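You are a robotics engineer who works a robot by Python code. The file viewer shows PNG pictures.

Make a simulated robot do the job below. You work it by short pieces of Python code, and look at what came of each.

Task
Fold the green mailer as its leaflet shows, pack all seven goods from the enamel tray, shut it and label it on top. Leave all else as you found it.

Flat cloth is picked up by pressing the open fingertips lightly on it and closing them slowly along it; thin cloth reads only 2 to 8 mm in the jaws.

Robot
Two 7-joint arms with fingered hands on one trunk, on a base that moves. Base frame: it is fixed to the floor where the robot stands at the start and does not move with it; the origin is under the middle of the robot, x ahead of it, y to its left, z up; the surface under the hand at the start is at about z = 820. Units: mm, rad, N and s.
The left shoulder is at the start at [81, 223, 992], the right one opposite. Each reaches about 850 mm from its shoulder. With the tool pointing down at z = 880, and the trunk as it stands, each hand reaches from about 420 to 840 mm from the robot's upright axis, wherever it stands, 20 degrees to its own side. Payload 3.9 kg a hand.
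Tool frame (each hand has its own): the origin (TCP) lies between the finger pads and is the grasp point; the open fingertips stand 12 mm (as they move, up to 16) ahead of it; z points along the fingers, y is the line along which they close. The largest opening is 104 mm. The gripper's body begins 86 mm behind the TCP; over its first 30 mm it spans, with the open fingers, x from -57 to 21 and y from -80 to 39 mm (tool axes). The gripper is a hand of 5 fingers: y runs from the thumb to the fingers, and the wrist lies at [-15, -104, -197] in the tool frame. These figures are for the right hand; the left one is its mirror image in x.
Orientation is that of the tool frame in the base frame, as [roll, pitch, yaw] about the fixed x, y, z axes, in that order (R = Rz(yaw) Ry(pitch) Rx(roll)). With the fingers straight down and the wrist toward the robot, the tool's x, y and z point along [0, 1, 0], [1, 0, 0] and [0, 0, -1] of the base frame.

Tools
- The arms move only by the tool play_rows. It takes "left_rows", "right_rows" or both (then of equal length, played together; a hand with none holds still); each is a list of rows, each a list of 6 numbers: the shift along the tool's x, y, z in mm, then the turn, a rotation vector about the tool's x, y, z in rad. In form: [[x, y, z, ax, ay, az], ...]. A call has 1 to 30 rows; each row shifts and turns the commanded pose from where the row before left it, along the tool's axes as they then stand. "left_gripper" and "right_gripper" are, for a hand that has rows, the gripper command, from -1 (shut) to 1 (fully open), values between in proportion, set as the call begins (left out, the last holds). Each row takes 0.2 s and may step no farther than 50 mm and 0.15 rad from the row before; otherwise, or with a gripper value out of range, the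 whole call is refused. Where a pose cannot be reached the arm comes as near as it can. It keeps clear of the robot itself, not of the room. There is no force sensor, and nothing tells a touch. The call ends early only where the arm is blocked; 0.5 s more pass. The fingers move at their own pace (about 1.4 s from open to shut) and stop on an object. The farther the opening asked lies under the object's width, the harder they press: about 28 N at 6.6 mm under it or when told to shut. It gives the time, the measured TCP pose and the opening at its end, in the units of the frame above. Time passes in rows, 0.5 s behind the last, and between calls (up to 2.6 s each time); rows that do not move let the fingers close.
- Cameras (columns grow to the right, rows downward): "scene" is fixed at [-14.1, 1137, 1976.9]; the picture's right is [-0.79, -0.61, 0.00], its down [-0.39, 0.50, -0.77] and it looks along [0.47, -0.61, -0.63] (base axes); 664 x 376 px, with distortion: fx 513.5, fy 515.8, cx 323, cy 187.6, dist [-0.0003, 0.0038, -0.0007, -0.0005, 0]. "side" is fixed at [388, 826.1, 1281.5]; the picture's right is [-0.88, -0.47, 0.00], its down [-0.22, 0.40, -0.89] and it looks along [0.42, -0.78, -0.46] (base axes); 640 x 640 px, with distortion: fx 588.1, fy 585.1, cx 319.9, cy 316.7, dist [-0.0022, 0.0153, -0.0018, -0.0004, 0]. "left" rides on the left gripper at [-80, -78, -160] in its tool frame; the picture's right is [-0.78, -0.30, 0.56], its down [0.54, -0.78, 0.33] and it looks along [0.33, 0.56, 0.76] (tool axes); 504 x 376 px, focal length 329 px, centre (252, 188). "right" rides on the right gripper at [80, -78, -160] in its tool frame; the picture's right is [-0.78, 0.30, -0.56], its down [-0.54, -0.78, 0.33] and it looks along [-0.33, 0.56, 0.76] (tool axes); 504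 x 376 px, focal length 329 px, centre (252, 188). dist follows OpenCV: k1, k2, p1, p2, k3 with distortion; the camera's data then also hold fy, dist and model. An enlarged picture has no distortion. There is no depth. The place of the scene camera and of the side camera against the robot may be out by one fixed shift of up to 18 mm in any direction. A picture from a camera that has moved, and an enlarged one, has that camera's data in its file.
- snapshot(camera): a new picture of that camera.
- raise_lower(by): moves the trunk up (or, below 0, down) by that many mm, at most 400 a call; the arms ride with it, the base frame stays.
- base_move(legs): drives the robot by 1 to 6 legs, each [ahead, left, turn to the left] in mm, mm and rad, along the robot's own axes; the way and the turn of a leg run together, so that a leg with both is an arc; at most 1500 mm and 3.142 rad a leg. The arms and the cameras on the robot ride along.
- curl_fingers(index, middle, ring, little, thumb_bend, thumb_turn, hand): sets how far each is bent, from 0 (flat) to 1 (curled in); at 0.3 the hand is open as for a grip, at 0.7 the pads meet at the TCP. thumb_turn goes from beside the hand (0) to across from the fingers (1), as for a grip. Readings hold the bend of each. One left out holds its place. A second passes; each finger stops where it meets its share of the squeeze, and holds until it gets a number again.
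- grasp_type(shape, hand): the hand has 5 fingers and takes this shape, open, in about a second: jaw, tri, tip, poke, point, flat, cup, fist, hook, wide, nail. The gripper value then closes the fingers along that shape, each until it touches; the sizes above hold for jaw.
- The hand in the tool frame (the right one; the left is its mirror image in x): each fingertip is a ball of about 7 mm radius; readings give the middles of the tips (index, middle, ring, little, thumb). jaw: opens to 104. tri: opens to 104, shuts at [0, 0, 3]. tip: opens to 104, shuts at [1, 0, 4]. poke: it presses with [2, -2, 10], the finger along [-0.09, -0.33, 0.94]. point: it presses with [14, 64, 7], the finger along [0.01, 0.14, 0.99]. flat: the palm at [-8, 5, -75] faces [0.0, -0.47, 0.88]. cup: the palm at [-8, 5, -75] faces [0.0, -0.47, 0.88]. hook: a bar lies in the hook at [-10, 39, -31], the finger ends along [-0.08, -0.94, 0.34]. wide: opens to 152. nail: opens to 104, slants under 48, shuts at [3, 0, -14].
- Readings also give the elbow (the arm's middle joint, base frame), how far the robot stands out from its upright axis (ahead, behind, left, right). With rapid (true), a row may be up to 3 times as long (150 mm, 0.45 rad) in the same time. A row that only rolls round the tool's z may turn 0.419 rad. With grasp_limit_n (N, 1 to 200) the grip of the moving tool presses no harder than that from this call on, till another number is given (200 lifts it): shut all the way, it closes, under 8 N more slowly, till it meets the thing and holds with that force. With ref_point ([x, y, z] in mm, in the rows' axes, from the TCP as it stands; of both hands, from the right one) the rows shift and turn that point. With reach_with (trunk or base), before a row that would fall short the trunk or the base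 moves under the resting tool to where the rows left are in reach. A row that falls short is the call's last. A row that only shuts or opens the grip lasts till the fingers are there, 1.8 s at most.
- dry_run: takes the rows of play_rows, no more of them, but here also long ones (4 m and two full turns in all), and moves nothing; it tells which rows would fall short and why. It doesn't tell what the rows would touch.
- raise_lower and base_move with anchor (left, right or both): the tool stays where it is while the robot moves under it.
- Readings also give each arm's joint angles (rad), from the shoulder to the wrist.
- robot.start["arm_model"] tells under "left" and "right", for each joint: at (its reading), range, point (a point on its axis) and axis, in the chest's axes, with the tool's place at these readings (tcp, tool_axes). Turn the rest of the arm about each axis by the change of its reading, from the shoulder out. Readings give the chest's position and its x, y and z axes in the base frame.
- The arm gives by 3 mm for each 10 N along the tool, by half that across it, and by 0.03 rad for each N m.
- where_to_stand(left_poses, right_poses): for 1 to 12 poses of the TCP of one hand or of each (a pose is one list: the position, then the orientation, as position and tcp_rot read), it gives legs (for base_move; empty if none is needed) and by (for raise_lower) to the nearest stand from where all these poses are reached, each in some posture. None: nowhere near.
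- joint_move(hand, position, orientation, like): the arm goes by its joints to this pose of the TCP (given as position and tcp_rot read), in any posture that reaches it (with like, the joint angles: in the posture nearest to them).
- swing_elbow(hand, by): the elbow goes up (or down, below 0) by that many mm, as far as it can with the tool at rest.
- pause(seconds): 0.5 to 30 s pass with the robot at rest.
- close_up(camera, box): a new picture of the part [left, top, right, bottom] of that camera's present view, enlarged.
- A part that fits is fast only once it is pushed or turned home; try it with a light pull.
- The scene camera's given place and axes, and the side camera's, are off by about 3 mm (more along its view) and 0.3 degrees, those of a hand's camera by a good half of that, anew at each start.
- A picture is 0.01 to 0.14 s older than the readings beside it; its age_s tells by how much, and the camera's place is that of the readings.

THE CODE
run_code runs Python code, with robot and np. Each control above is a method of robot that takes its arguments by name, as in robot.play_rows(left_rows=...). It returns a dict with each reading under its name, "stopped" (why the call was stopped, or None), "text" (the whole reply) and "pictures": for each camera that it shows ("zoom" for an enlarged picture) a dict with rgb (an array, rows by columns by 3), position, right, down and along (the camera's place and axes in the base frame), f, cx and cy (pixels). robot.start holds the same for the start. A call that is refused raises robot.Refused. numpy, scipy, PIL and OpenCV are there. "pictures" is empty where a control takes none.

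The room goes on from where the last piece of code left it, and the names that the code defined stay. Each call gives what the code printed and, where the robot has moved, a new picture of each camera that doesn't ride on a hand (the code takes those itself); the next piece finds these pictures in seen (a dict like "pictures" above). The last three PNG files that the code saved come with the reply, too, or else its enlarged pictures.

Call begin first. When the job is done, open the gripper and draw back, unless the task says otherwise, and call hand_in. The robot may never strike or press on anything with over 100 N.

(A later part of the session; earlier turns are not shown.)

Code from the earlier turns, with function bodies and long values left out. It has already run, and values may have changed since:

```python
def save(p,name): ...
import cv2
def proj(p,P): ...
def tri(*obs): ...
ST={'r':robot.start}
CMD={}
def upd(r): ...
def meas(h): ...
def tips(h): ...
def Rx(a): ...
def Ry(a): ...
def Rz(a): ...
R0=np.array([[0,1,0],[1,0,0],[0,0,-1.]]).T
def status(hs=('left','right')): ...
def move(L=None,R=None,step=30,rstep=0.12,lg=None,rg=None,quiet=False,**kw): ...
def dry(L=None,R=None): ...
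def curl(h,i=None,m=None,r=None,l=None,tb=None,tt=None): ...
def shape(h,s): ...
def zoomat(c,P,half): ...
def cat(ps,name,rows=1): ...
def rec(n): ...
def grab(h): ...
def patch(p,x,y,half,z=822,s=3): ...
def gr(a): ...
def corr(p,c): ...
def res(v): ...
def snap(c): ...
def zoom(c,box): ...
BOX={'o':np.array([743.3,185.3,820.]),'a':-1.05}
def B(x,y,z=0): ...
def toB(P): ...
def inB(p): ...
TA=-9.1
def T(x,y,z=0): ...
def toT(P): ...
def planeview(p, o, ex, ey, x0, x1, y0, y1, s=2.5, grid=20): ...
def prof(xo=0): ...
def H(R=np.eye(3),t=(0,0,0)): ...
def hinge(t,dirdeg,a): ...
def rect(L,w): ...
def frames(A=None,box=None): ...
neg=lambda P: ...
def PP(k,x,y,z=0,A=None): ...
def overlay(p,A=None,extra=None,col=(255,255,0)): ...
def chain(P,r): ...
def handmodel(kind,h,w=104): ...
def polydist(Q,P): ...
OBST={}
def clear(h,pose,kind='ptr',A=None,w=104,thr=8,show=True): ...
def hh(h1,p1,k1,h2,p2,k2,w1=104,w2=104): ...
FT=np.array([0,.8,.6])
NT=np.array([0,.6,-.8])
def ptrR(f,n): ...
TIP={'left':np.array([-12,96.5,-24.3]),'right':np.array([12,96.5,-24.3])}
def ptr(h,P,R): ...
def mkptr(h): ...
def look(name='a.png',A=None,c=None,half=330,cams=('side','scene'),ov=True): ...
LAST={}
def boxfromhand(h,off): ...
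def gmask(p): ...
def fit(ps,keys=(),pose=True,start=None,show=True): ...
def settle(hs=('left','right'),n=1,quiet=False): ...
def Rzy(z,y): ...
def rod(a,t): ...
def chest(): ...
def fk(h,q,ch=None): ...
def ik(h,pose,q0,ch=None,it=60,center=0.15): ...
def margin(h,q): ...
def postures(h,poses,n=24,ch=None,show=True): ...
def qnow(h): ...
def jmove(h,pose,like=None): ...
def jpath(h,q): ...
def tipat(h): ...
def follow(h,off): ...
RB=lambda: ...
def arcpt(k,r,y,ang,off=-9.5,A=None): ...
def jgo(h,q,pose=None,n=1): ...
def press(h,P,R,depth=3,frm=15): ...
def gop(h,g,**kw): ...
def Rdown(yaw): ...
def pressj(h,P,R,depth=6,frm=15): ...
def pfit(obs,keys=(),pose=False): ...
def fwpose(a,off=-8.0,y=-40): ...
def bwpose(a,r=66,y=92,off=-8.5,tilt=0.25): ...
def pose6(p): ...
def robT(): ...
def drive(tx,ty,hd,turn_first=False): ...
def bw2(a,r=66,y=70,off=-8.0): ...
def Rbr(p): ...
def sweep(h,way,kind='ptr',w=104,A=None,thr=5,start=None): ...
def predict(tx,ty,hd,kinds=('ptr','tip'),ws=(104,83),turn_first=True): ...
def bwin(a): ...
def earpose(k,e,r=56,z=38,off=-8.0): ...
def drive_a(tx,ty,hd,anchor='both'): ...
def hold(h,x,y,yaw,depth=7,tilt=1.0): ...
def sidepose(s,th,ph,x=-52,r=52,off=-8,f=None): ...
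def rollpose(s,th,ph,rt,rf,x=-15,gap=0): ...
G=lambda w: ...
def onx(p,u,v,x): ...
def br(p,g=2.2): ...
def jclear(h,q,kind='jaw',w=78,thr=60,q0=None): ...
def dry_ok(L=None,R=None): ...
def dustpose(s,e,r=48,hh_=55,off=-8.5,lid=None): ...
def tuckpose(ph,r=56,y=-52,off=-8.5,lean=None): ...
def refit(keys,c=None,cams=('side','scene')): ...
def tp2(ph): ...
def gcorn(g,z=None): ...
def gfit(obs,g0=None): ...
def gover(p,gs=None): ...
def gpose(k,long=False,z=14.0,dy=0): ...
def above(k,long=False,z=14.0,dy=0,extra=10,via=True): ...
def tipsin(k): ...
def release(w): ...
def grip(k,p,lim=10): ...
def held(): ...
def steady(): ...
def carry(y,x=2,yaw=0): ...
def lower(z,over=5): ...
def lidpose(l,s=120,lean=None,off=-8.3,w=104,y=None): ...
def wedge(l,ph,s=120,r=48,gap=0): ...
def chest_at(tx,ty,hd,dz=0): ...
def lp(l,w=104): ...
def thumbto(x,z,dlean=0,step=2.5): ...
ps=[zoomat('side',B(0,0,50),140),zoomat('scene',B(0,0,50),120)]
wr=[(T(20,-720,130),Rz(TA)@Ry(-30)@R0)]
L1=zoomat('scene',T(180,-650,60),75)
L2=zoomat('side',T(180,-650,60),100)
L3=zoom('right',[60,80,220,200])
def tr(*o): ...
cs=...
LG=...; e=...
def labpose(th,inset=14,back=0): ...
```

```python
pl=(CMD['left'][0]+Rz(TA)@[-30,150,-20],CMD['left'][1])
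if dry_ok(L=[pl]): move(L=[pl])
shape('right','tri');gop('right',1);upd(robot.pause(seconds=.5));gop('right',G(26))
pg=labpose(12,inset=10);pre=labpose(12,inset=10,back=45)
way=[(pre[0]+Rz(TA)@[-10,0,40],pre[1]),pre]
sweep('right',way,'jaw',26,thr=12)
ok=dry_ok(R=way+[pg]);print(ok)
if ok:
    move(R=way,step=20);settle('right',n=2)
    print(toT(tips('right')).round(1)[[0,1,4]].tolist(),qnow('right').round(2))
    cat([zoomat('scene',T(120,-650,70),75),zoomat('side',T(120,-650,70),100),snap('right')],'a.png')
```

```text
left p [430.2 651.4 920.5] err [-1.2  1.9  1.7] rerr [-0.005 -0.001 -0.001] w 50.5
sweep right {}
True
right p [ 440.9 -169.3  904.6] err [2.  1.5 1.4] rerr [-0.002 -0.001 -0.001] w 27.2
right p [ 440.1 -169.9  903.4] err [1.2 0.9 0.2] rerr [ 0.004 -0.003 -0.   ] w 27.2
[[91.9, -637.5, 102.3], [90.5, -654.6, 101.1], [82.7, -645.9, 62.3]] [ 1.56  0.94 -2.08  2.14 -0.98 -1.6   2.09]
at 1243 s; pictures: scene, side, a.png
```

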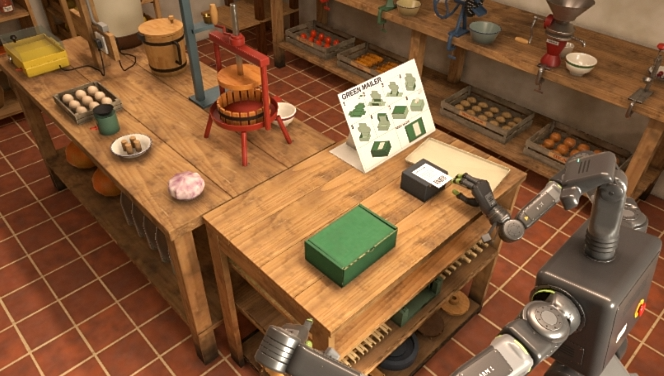

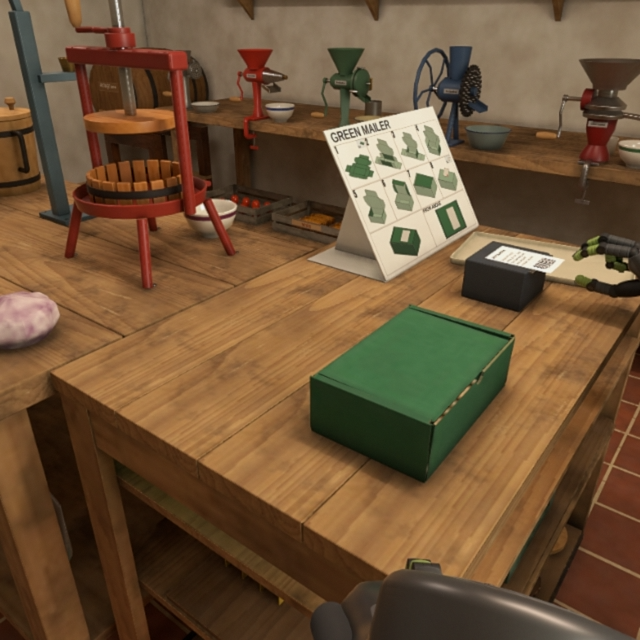

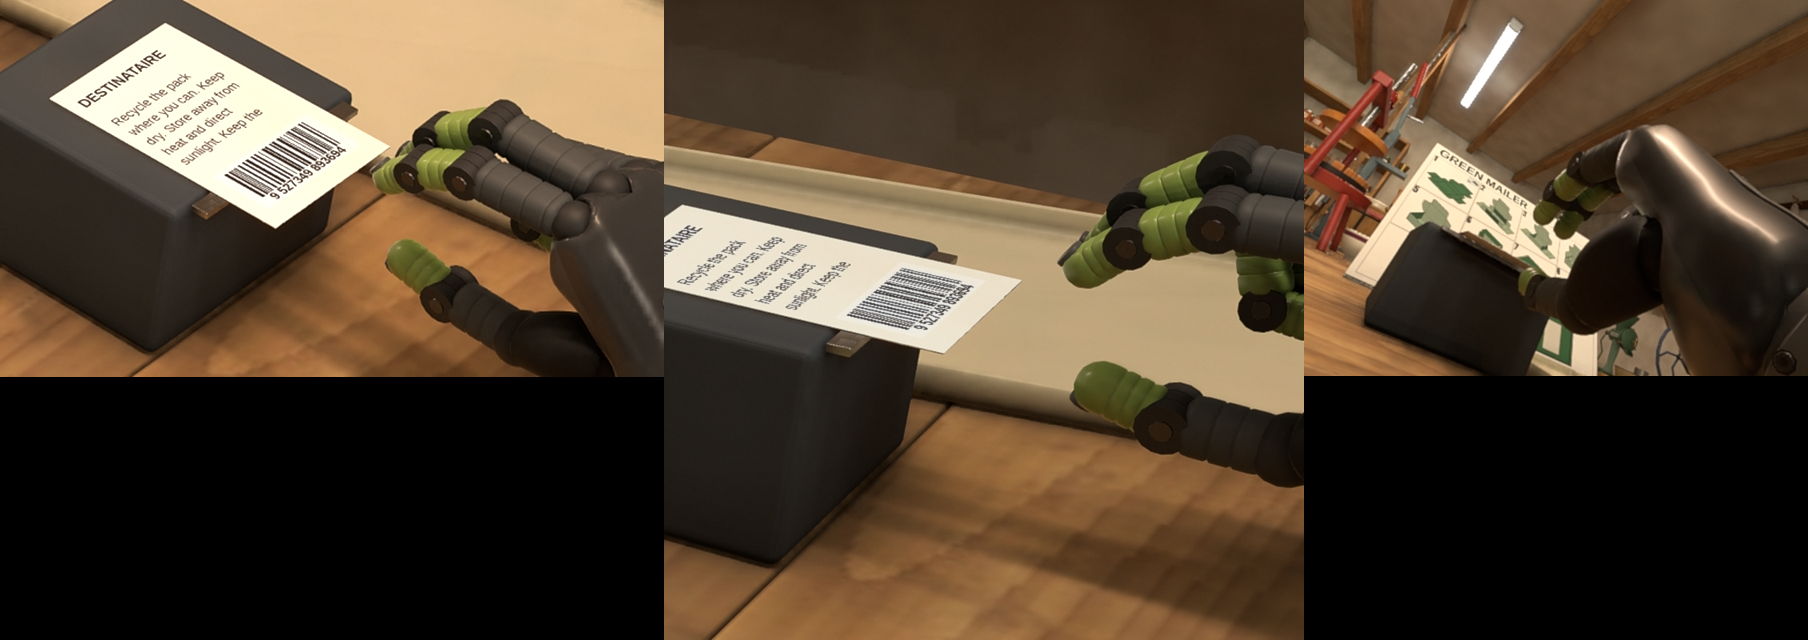

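```python
move(R=[(pg[0]+Rz(TA)@[-25,0,0],pg[1])],step=6,quiet=True);move(R=[pg],step=5);settle('right')
print(toT(tips('right')).round(1)[[0,1,4]].tolist())
def lover(p,g=None):
    im=np.ascontiguousarray(p['rgb']).copy()
    cv2.polylines(im,[np.round(proj(p,gcorn(LG if g is None else g))*16).astype(np.int32)],True,(0,255,255),1,cv2.LINE_AA,4)
    for t in tips('right')[[0,1,4]]:
        u=proj(p,t)[0];cv2.circle(im,(int(u[0]),int(u[1])),int(7*p['f']/((t-p['position'])@p['along'])),(255,0,255),1)
    return im
cat([lover(zoomat('scene',T(130,-650,70),60)),lover(zoomat('side',T(130,-650,70),85)),lover(zoom('right',[130,160,330,309]))],'a.png')
```

```text
right p [ 482.4 -176.4  894.1] err [0.1 1.6 0.3] rerr [ 0.003 -0.005  0.004] w 27.2
right p [ 482.3 -179.6  891.1] err [-0.  -1.6 -2.7] rerr [-0.003  0.003  0.003] w 27.2
[[135.2, -640.3, 89.9], [133.8, -657.4, 88.8], [125.8, -649.0, 50.0]]
at 1246 s; pictures: scene, side, a.png
```

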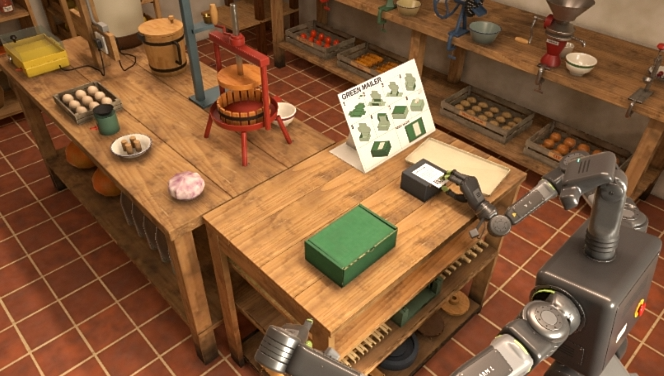

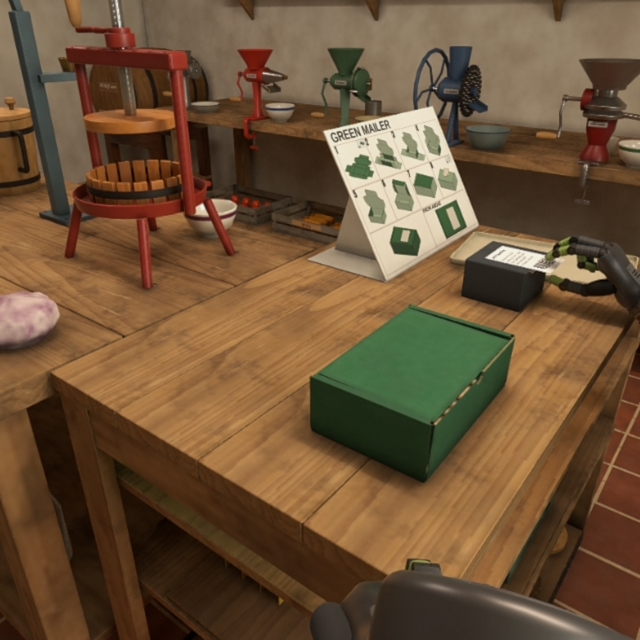

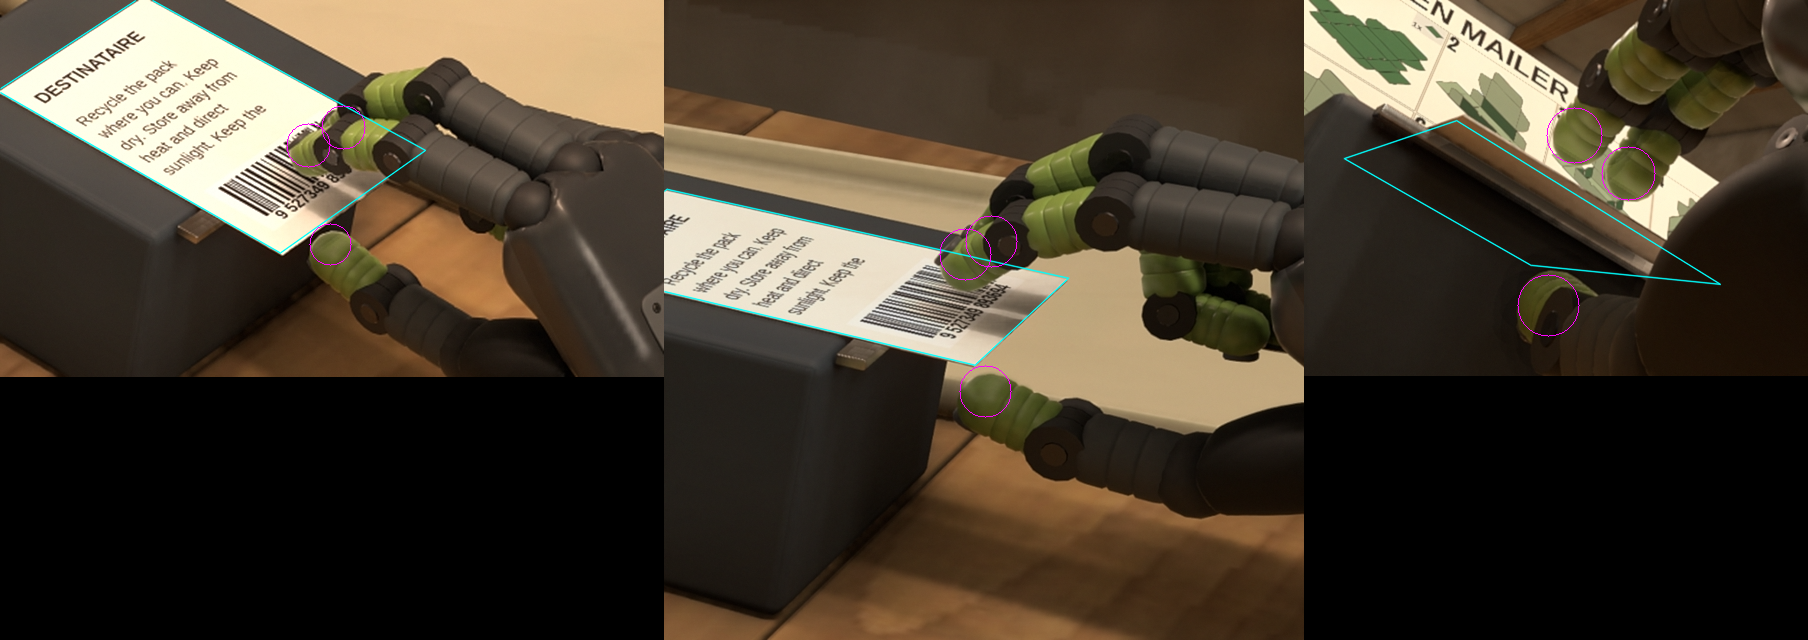

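```python
t=toT(tips('right'));mid=((t[0]+t[1])/2+t[4])/2
for _ in range(2):
    t=toT(tips('right'));mid=((t[0]+t[1])/2+t[4])/2
    d=np.array([130.5,-647,73.6])-mid;print(d.round(1))
    if np.abs(d).max()<1.2: break
    p,Rr=CMD['right'];move(R=[(p+Rz(TA)@d*.8,Rr)],step=2,quiet=True)
gop('right',-1,grasp_limit_n=8);upd(robot.pause(seconds=1))
print(toT(tips('right')).round(1)[[0,1,4]].tolist(),ST['r']['right_gripper_width'])
cat([lover(zoomat('scene',T(150,-650,70),70)),lover(zoomat('side',T(150,-650,70),95)),lover(zoom('right',[130,160,330,309]))],'a.png')
```

```text
[0.4 1.9 3.9]
[-0.  -0.2  0.7]
[[132.6, -637.2, 80.1], [132.5, -654.2, 80.3], [128.4, -645.8, 69.3]] 0.0
at 1250 s; pictures: scene, side, a.png
```

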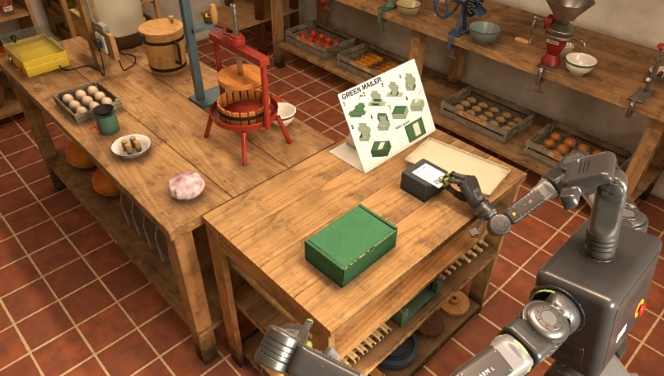

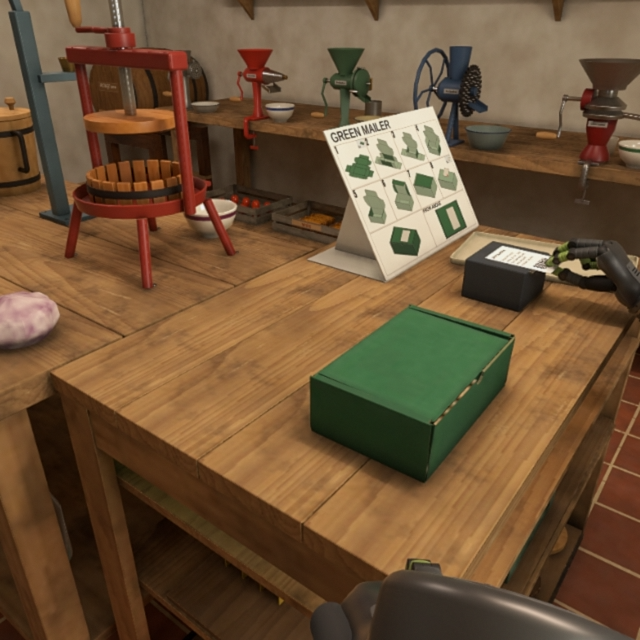

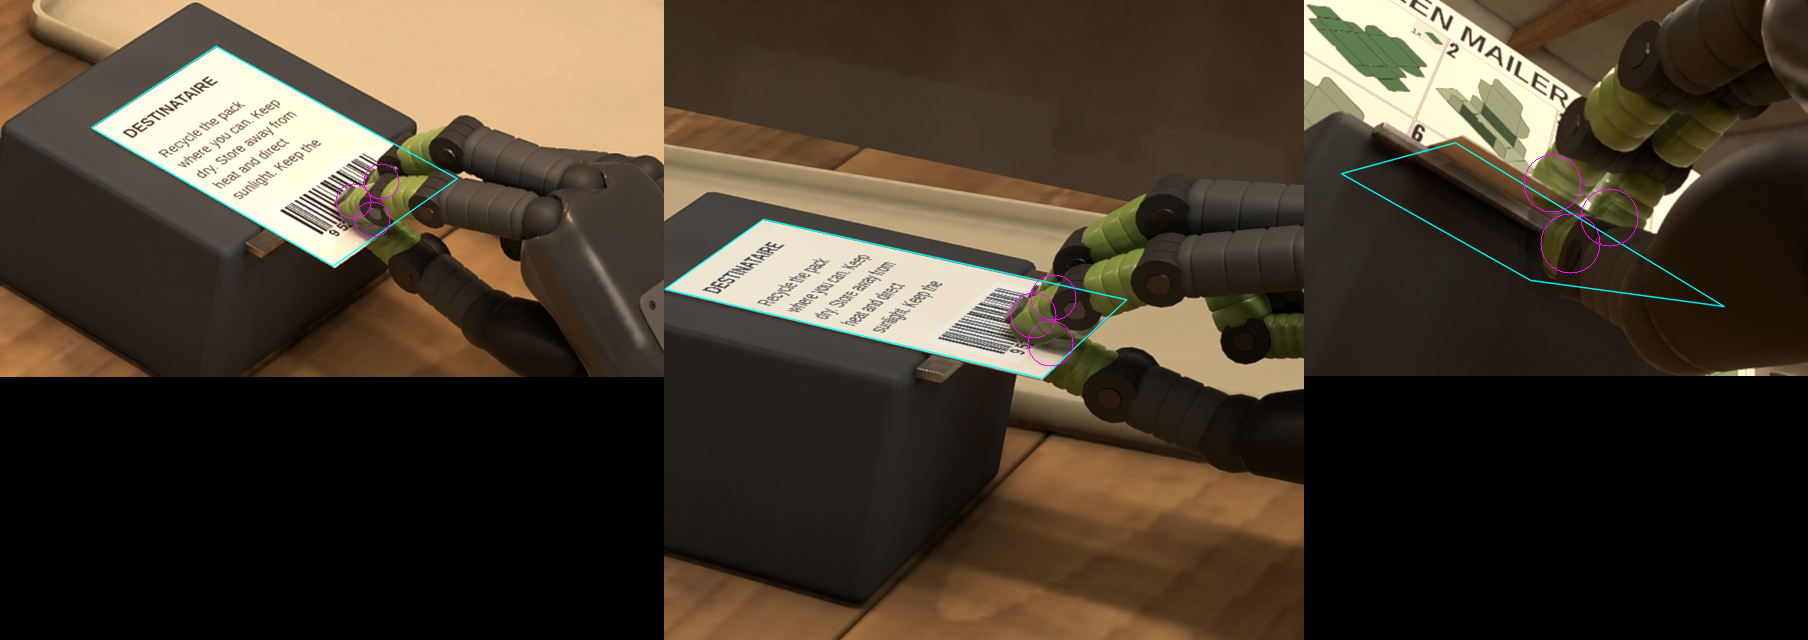

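```python
p,Rr=CMD['right']
move(R=[(p+Rz(TA)@[-8,0,1.5],Rr),(p+Rz(TA)@[-20,0,6],Rr)],step=2.5)
print(toT(tips('right')).round(1)[[0,1,4]].tolist())
cat([lover(zoomat('scene',T(150,-650,70),70)),lover(zoomat('side',T(150,-650,70),95)),zoom('right',[130,160,330,309])],'a.png')
```

```text
right p [ 461.5 -175.   904.5] err [-1.6 -1.7  1.6] rerr [-0.003  0.004 -0.   ] w 0.0
[[110.9, -638.3, 90.0], [111.0, -654.3, 89.3], [106.4, -647.4, 77.6]]
at 1252 s; pictures: scene, side, a.png
```

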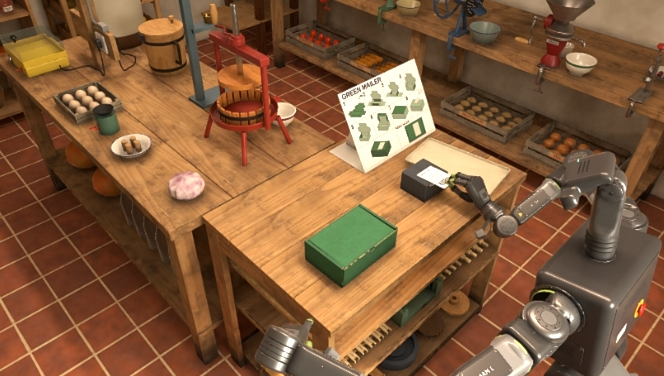

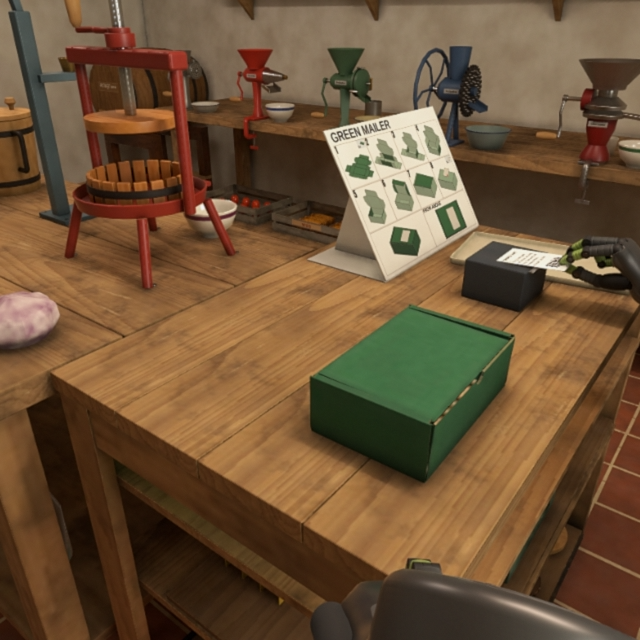

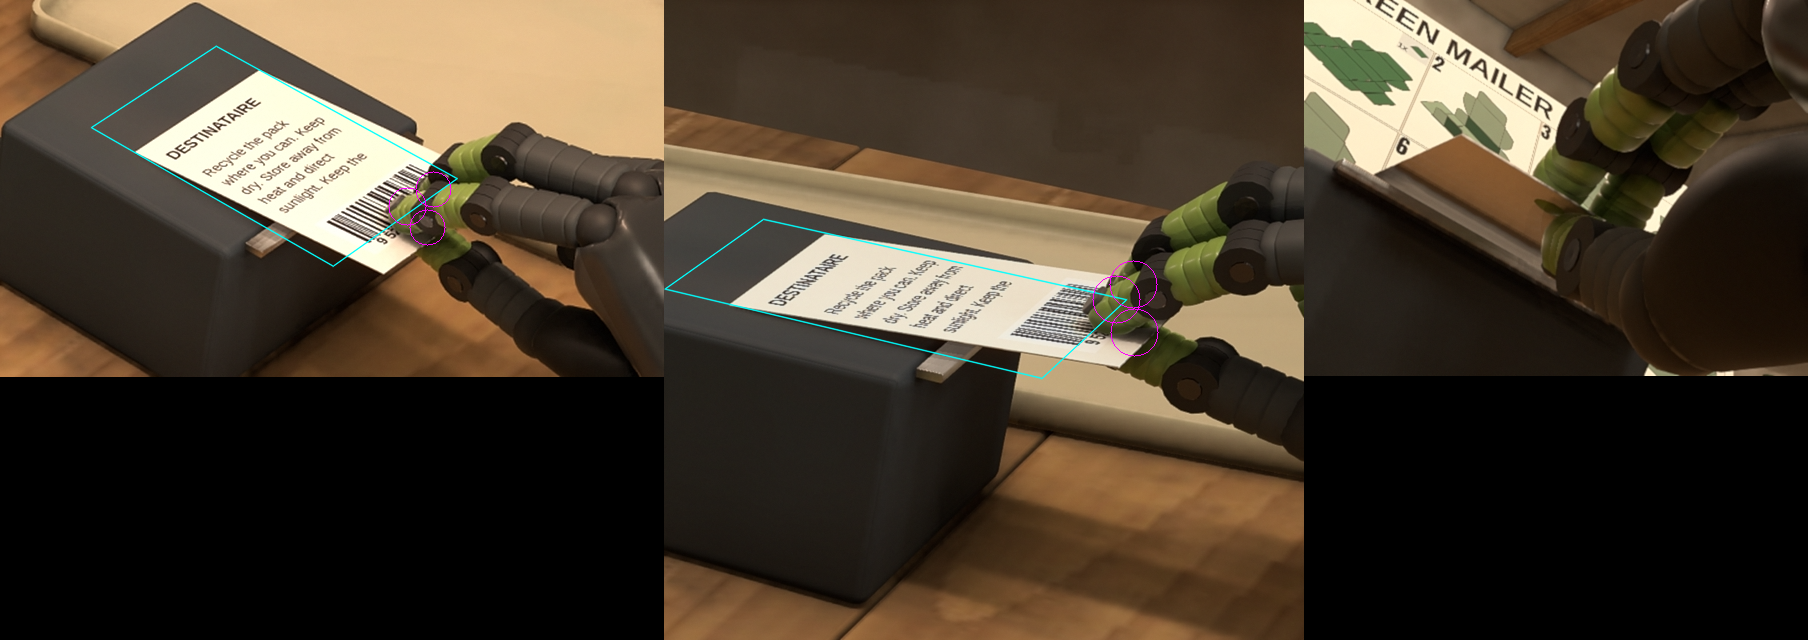

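```python
p,Rr=CMD['right']
move(R=[(p+Rz(TA)@[-4,0,25],Rr),(p+Rz(TA)@[-8,0,70],Rr)],step=6)
c_=meas('right')[0]+Rz(TA)@[45,0,-15]
M1,M2,M3=zoomat('scene',c_,80),zoomat('side',c_,105),snap('right')
cat([M1,M2,M3],'a.png')
```

```text
right p [ 454.2 -173.4  972.1] err [-1.  -1.3 -0.8] rerr [-0.003  0.003 -0.   ] w 0.0
at 1255 s; pictures: scene, side, a.png
```

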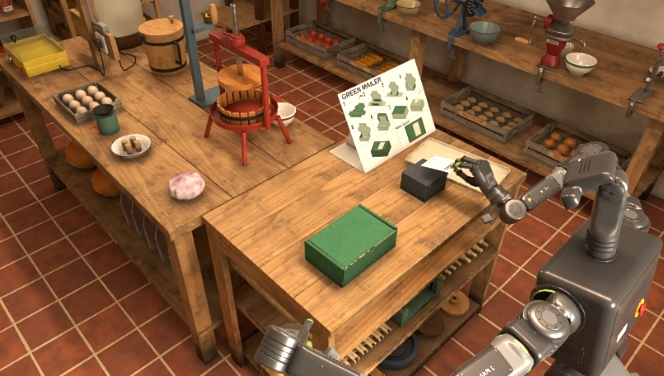

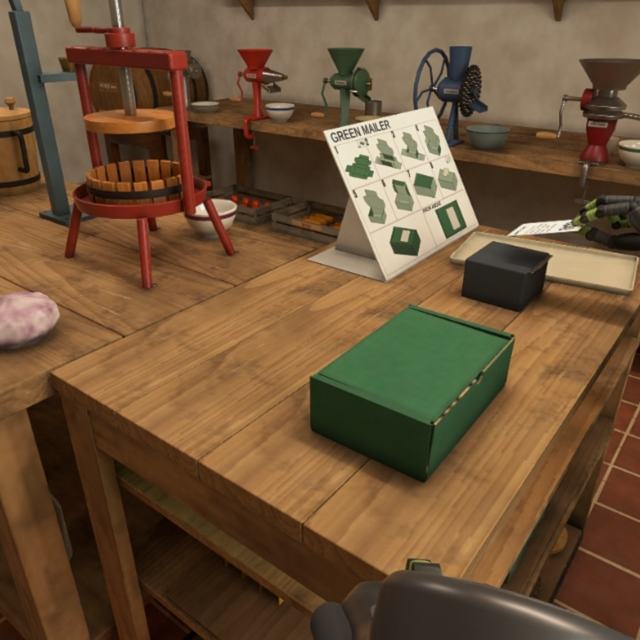

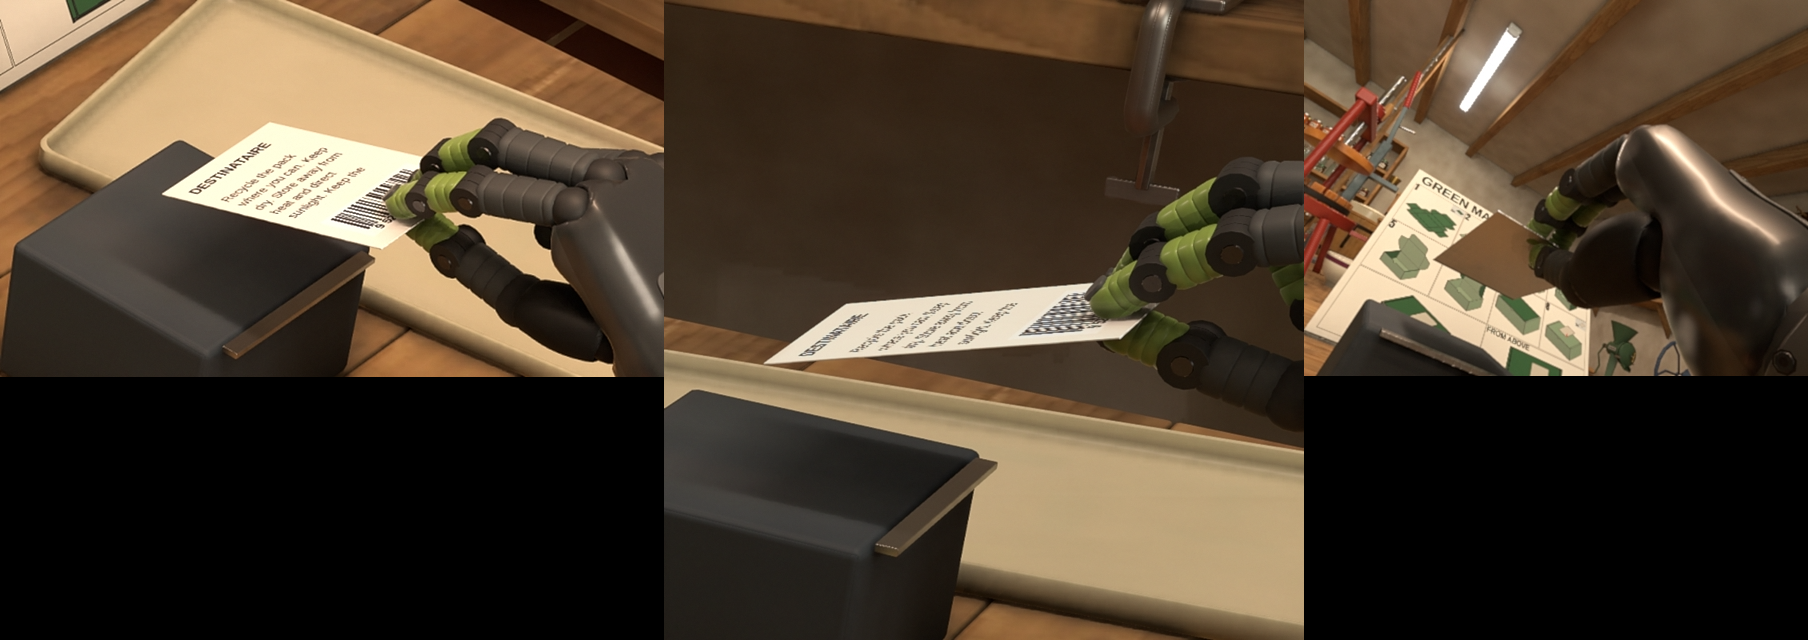

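```python
fl=tr((M1,162,193),(M2,102,364),(M3,131,260));fr=tr((M1,269,123),(M2,182,304));nl=tr((M1,383,249),(M2,457,340),(M3,191,211))
print(fl.round(1),fr.round(1),nl.round(1),np.linalg.norm(fl-nl),np.linalg.norm(fl-fr))
p,Rr=meas('right')
LT=np.array([(T(*q)-p)@Rr for q in (fl,fr,nl)]);print(LT.round(1))
d=fl-nl;print('droop',np.degrees(np.arctan2(-d[2],np.hypot(d[0],d[1]))),'yaw',np.degrees(np.arctan2(d[1],d[0])))
cat([zoomat('side',c_,62),zoom('right',[120,190,280,309])],'a.png')
```

```text
[ 200.4 -609.8  121.6] [ 201.1 -685.2  120.8] [  90.8 -607.4  152.5] 113.94082930695109 75.37891826613783
[[ 37.6  -8.2 106.3]
 [-37.8  -9.  107.6]
 [ 39.2  -1.   -7.4]]
droop 15.757137850121426 yaw -1.2647323913521584
at 1255 s; pictures: a.png
```

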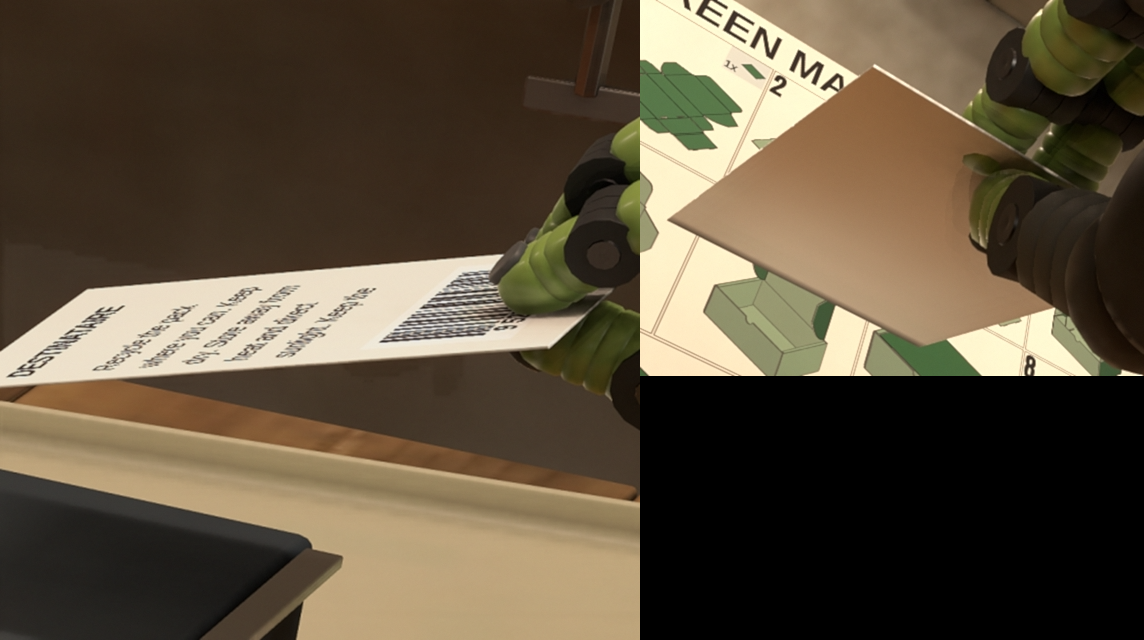

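```python
try:
    status()
except Exception as e: print(e)
a=snap('side'); b=snap('scene')
cat([a['rgb'] if isinstance(a,dict) else a, b['rgb'] if isinstance(b,dict) else b],'now.png')
```

```text
left p [431.2 650.  921. ] err [-0.2  0.5  2.2] rerr [-0.     0.001 -0.   ] w 50.5
right p [ 454.2 -173.4  972.1] err [-1.  -1.3 -0.8] rerr [-0.003  0.003 -0.   ] w 0.0
at 1255 s; pictures: now.png
```

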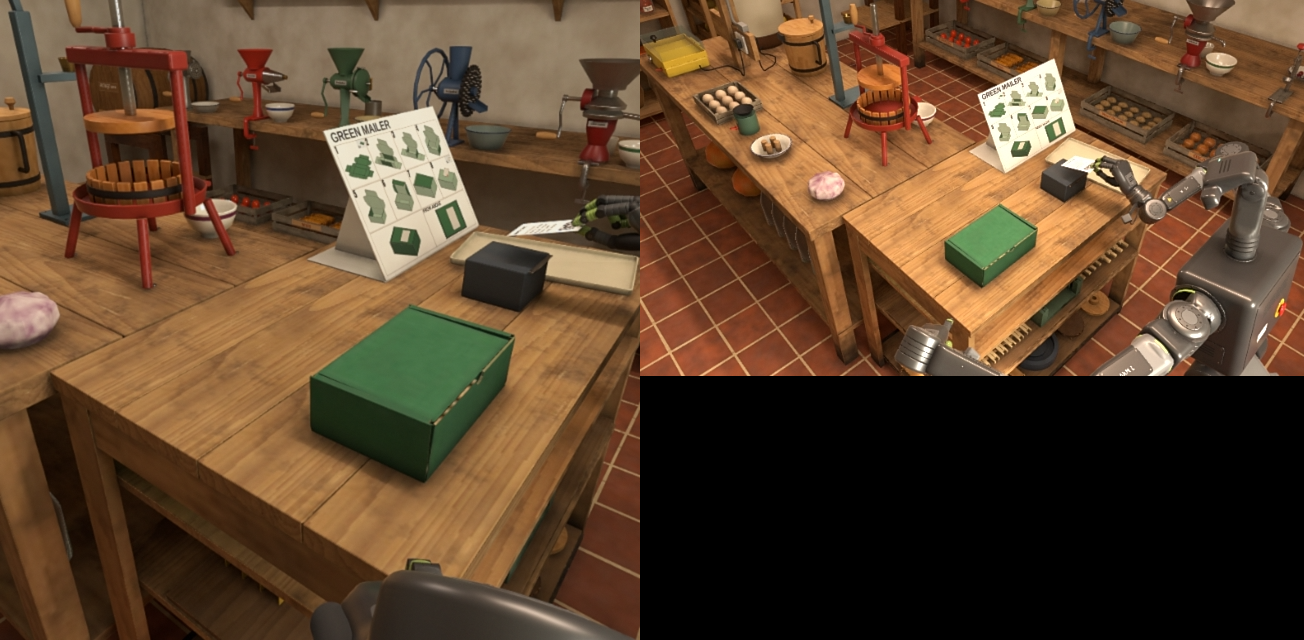

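```python
z1=zoom('side',[380,180,490,290]); z2=zoom('scene',[360,100,440,165])
cat([z1,z2],'leaf.png')
print(R0, TIP, FT, NT, LT)
print({k:v for k,v in ST['r'].items() if k not in('text','pictures')})
```

```text
[[ 0.  1.  0.]
 [ 1.  0.  0.]
 [ 0.  0. -1.]] {'left': array([-12. ,  96.3, -25.6]), 'right': array([ 12.5,  96.9, -24.3])} [0.  0.8 0.6] [ 0.   0.6 -0.8] [[ 37.58090238  -8.15177234 106.28699775]
 [-37.78235535  -8.97925475 107.58159294]
 [ 39.22281738  -0.9901671   -7.4166878 ]]
{'stopped': None, 't': 1255.0, 'left_position': [431.2, 650.0, 921.0], 'left_tcp_rot': [-3.125, 0.001, 0.501], 'left_gripper_width': 50.5, 'left_shape': 'fingers', 'left_bend': [0.01, 1.0, 0.99, 1.0, 0.98, 0.87], 'left_fingertips': [[-10.7, 96.2, -24.3], [10.2, -7.8, -57.9], [24.5, -10.3, -61.5], [37.1, -10.1, -66.3], [-17.9, 31.3, -27.1]], 'left_joint angles': [1.916, 1.484, -1.463, 1.065, 2.061, -1.639, -1.248], 'left_elbow': [116.7, 646.5, 1050.7], 'right_position': [454.2, -173.4, 972.1], 'right_tcp_rot': [1.783, 0.004, 1.406], 'right_gripper_width': 0.0, 'right_shape': 'tri', 'right_bend': [0.7, 0.7, 1.0, 1.0, 0.71, 1.0], 'right_fingertips': [[8.8, 6.5, 4.1], [-7.2, 5.8, 4.4], [-25.0, -4.1, -64.7], [-37.6, -6.1, -71.0], [-0.5, -5.1, 2.3]], 'right_joint angles': [1.703, 0.995, -1.997, 2.213, -0.82, -1.478, 2.005], 'right_elbow': [100.3, -401.2, 1021.9], "right joints allow a turn about the tool's z of": [2.618, -1.571], 'trunk travel left (down, up)': [-165.0, 227.0], 'robot x, y, heading': [-79.5, 121.2, -0.159], 'stands out': [585.0, 427.0, 751.0, 557.0], 'chest position': [-52.3, 119.6, 1047.7], 'chest axes': [[0.9715, -0.1527, -0.1811], [0.155, 0.9879, -0.0013], [0.1791, -0.0268, 0.9835]]}
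at 1255 s; pictures: leaf.png
```

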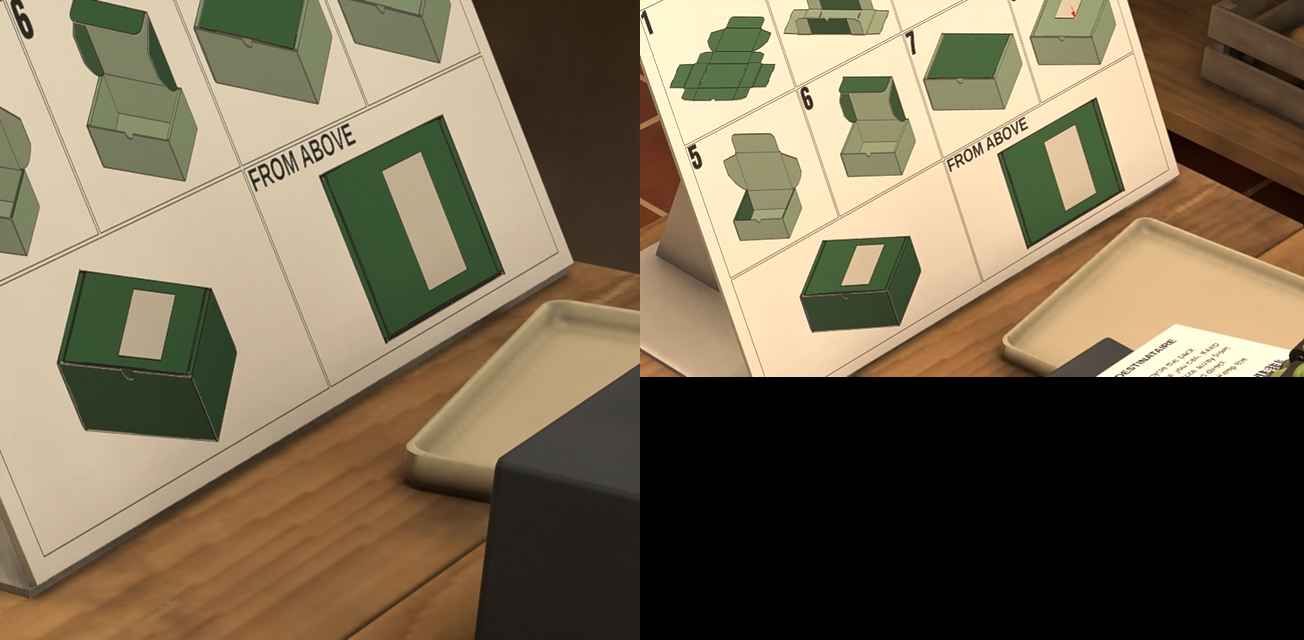

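```python
print(OBST)
print('lid', toB(PP('lid',0,0,0)), toB(PP('lid',150,0,0)))
LC=(LT[0]+LT[1])/2
def place(th,dz=0,x=57,y=-19,yaw=0,ztop=80):
    R=Rz(BOX['a']+yaw)@Ry(-(90-th))@R0
    return (B(x,y,ztop+dz)-R@LC,R)
for th in (6,10,14,18,22):
    p=place(th); print(th,toB(p[0]).round(1), toB(p[0]+LT@p[1].T).round(1).tolist())
    clear('right',p,'tip',None,0,15); clear('right',p,'tip',None,12,15)
print(toT(CMD['left'][0]))
```

```text
{'disp': (array([459.7, 480.6, 820. ]), -9.1, (120, -700, 0), (275, -585, 75)), 'leaflet': (array([459.7, 480.6, 820. ]), -9.1, (380, -960, 0), (600, -570, 260))}
lid [78.3525615   0.         78.48819637] [-71.62459277   0.          75.87033541]
6 [-48.5 -18.9  99.7] [[56.4, 18.7, 80.5], [57.6, -56.7, 79.5], [-55.9, 20.3, 99.5]]
    right [(-6, 'thumb', 'fw'), (-3, 'thumb', 'tuck'), (-3, 'thumb', 'lid')]
    right [(-8, 'thumb', 'fw'), (-6, 'thumb', 'tuck'), (-6, 'thumb', 'lid')]
10 [-46.8 -18.9 107. ] [[56.4, 18.7, 80.5], [57.6, -56.7, 79.5], [-54.3, 20.3, 107.3]]
    right [(3, 'thumb', 'fw'), (6, 'thumb', 'lid'), (6, 'thumb', 'tuck')]
    right [(0, 'thumb', 'fw'), (2, 'thumb', 'tuck'), (2, 'thumb', 'lid')]
14 [-44.7 -18.9 114.2] [[56.5, 18.7, 80.6], [57.5, -56.7, 79.4], [-52.1, 20.3, 115.0]]
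    right [(12, 'thumb', 'fw'), (15, 'thumb', 'lid'), (15, 'thumb', 'tuck')]
    right [(10, 'thumb', 'fw'), (11, 'thumb', 'lid'), (11, 'thumb', 'tuck')]
18 [-42.1 -18.9 121.2] [[56.5, 18.7, 80.6], [57.5, -56.7, 79.4], [-49.4, 20.3, 122.5]]
    right []
    right []
22 [-38.9 -18.9 128. ] [[56.6, 18.7, 80.6], [57.4, -56.7, 79.4], [-46.2, 20.3, 129.9]]
    right []
    right []
[-54.64859835 162.2558802   98.8       ]
at 1255 s; pictures: none, as the robot has not moved
```

```python
PR=place(13)
for f,n in [((.15,-.8,-.55),(0,0,1)),((.35,-.6,-.7),(0,0,1))]:
    RL=RB()@ptrR(f,n); PL=ptr('left',B(42,-19,80+7+5),RL)
    print(f,'TCP',toB(PL[0]).round(),'hh',hh('left',PL,'ptr','right',PR,'tip',104,12)); clear('left',PL,'ptr',None,104,15)
    for st in [(-470,-150,0),(-470,-200,0),(-430,-150,0)]:
        ch=chest_at(*st); print(st)
        o=postures('left',[PL],n=1,ch=ch); o=postures('right',[PR],n=1,ch=ch)
```

```text
(0.15, -0.8, -0.55) TCP [36. 77. 62.] hh 69
    left [(3, 'thumb', 'lid'), (5, 'index', 'lid'), (9, 'fist', 'lid'), (15, 'fist', 'bw')]
(-470, -150, 0)
left * m 0.48 err 0 [ 1.64  0.08 -1.05  0.69  1.61 -1.32 -0.85] -> [ 1.64  0.08 -1.05  0.69  1.61 -1.32 -0.85] elbowT [-80.  85. 195.]
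right * m 0.46 err 0 [ 0.54  0.42 -0.7   2.06 -1.13 -0.8   1.36] -> [ 0.54  0.42 -0.7   2.06 -1.13 -0.8   1.36] elbowT [-282. -492.  -58.]
(-470, -200, 0)
left * m 0.60 err 0 [ 1.62  0.2  -1.04  0.77  1.64 -1.36 -0.87] -> [ 1.62  0.2  -1.04  0.77  1.64 -1.36 -0.87] elbowT [-84.  74. 189.]
right * m 0.52 err 0 [ 0.62  0.32 -0.82  1.99 -1.18 -0.89  1.33] -> [ 0.62  0.32 -0.82  1.99 -1.18 -0.89  1.33] elbowT [-258. -510.  -58.]
(-430, -150, 0)
left * m 0.63 err 0 [ 1.59  0.23 -1.11  1.03  1.62 -1.28 -0.65] -> [ 1.59  0.23 -1.11  1.03  1.62 -1.28 -0.65] elbowT [-46. 132. 179.]
right * m 0.33 err 0 [ 0.44  0.43 -0.69  2.18 -1.16 -0.82  1.3 ] -> [ 0.44  0.43 -0.69  2.18 -1.16 -0.82  1.3 ] elbowT [-272. -495.  -68.]
(0.35, -0.6, -0.7) TCP [ 2. 73. 81.] hh 57
    left [(5, 'index', 'lid')]
(-470, -150, 0)
left * m 0.56 err 0 [ 1.75  0.16 -1.29  1.    1.51 -1.31 -0.2 ] -> [ 1.75  0.16 -1.29  1.    1.51 -1.31 -0.2 ] elbowT [-80. 108. 225.]
right * m 0.46 err 0 [ 0.54  0.42 -0.7   2.06 -1.13 -0.8   1.36] -> [ 0.54  0.42 -0.7   2.06 -1.13 -0.8   1.36] elbowT [-282. -492.  -58.]
(-470, -200, 0)
left * m 0.68 err 0 [ 1.73  0.28 -1.28  1.09  1.54 -1.33 -0.24] -> [ 1.73  0.28 -1.28  1.09  1.54 -1.33 -0.24] elbowT [-87.  99. 221.]
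right * m 0.52 err 0 [ 0.62  0.32 -0.82  1.99 -1.18 -0.89  1.33] -> [ 0.62  0.32 -0.82  1.99 -1.18 -0.89  1.33] elbowT [-258. -510.  -58.]
(-430, -150, 0)
left * m 0.66 err 0 [ 1.75  0.25 -1.33  1.25  1.51 -1.3  -0.04] -> [ 1.75  0.25 -1.33  1.25  1.51 -1.3  -0.04] elbowT [-45. 140. 225.]
right * m 0.33 err 0 [ 0.44  0.43 -0.69  2.18 -1.16 -0.82  1.3 ] -> [ 0.44  0.43 -0.69  2.18 -1.16 -0.82  1.3 ] elbowT [-272. -495.  -68.]
at 1255 s; pictures: none, as the robot has not moved
```

```python
if predict(-470,-200,0,kinds=('ptr','tip'),ws=(104,0)):
    drive(-470,-200,0)
status()
print(toB(meas('right')[0]), toB(meas('right')[0]+LT@meas('right')[1].T).round(1))
```

```text
sweep left {}
left ends [-196.  646.   99.]
sweep right {}
right ends [ -60. -165.  153.]
drive None (array([-465.66680752, -199.76322076]), np.float64(0.04726683693299272))
left p [471.8 883.3 921.1] err [0. 0. 0.] rerr [0. 0. 0.] w 50.5
right p [496.5  60.3 971.6] err [0. 0. 0.] rerr [0. 0. 0.] w 0.0
[ -61.69225633 -169.02912935  151.6       ] [[  41.5 -134.4  121. ]
 [  40.5 -209.8  120.2]
 [ -68.1 -129.6  152. ]]
at 1257 s; pictures: scene, side
```

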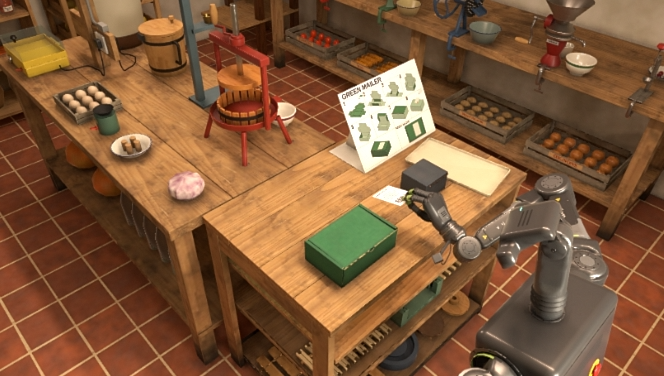

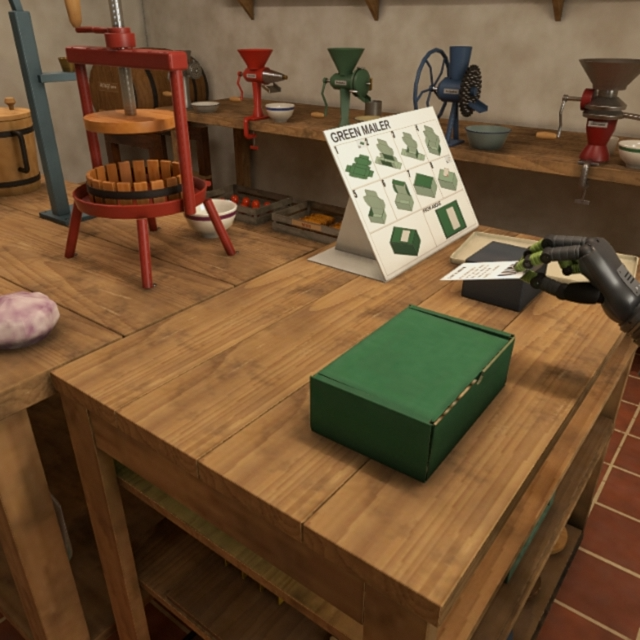

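```python
way=[place(13,40),place(13,25)]
sweep('right',way,'tip',0,thr=20)
if dry_ok(R=way):
    move(R=way,step=20); settle('right')
def labcorn():
    p,R=meas('right'); c=np.vstack([LT,LT[1]+LT[2]-LT[0]])[[0,1,3,2]]
    return p+c@R.T
def labshow(name='a.png',half=150,cams=('side','scene'),held=True):
    ims=[]
    for c in cams:
        z=zoomat(c,B(0,-10,85),half if c=='side' else half*.8) if c in('side','scene') else snap(c)
        LAST[c]=z
        im=np.ascontiguousarray(z['rgb']).copy()
        def pl(P,col): cv2.polylines(im,[np.round(proj(z,np.array(P))*16).astype(np.int32)],True,col,1,cv2.LINE_AA,4)
        if held: pl(labcorn(),(0,255,255))
        pl([B(57,19,78.5),B(57,-57,78.5),B(-57,-57,77),B(-57,19,77)],(255,255,0))
        pl([B(78,118,78.5),B(78,-118,78.5),B(-76,-118,77),B(-76,118,77)],(255,0,0))
        ims.append(im)
    cat(ims,name)
labshow()
```

```text
sweep right {}
right p [533.1 208.1 959.1] err [-0.2  1.3  1.7] rerr [-0.001 -0.003 -0.   ] w 0.0
right p [534.4 206.1 957.5] err [ 1.1 -0.7  0.1] rerr [ 0.004  0.002 -0.   ] w 0.0
at 1260 s; pictures: scene, side, a.png
```

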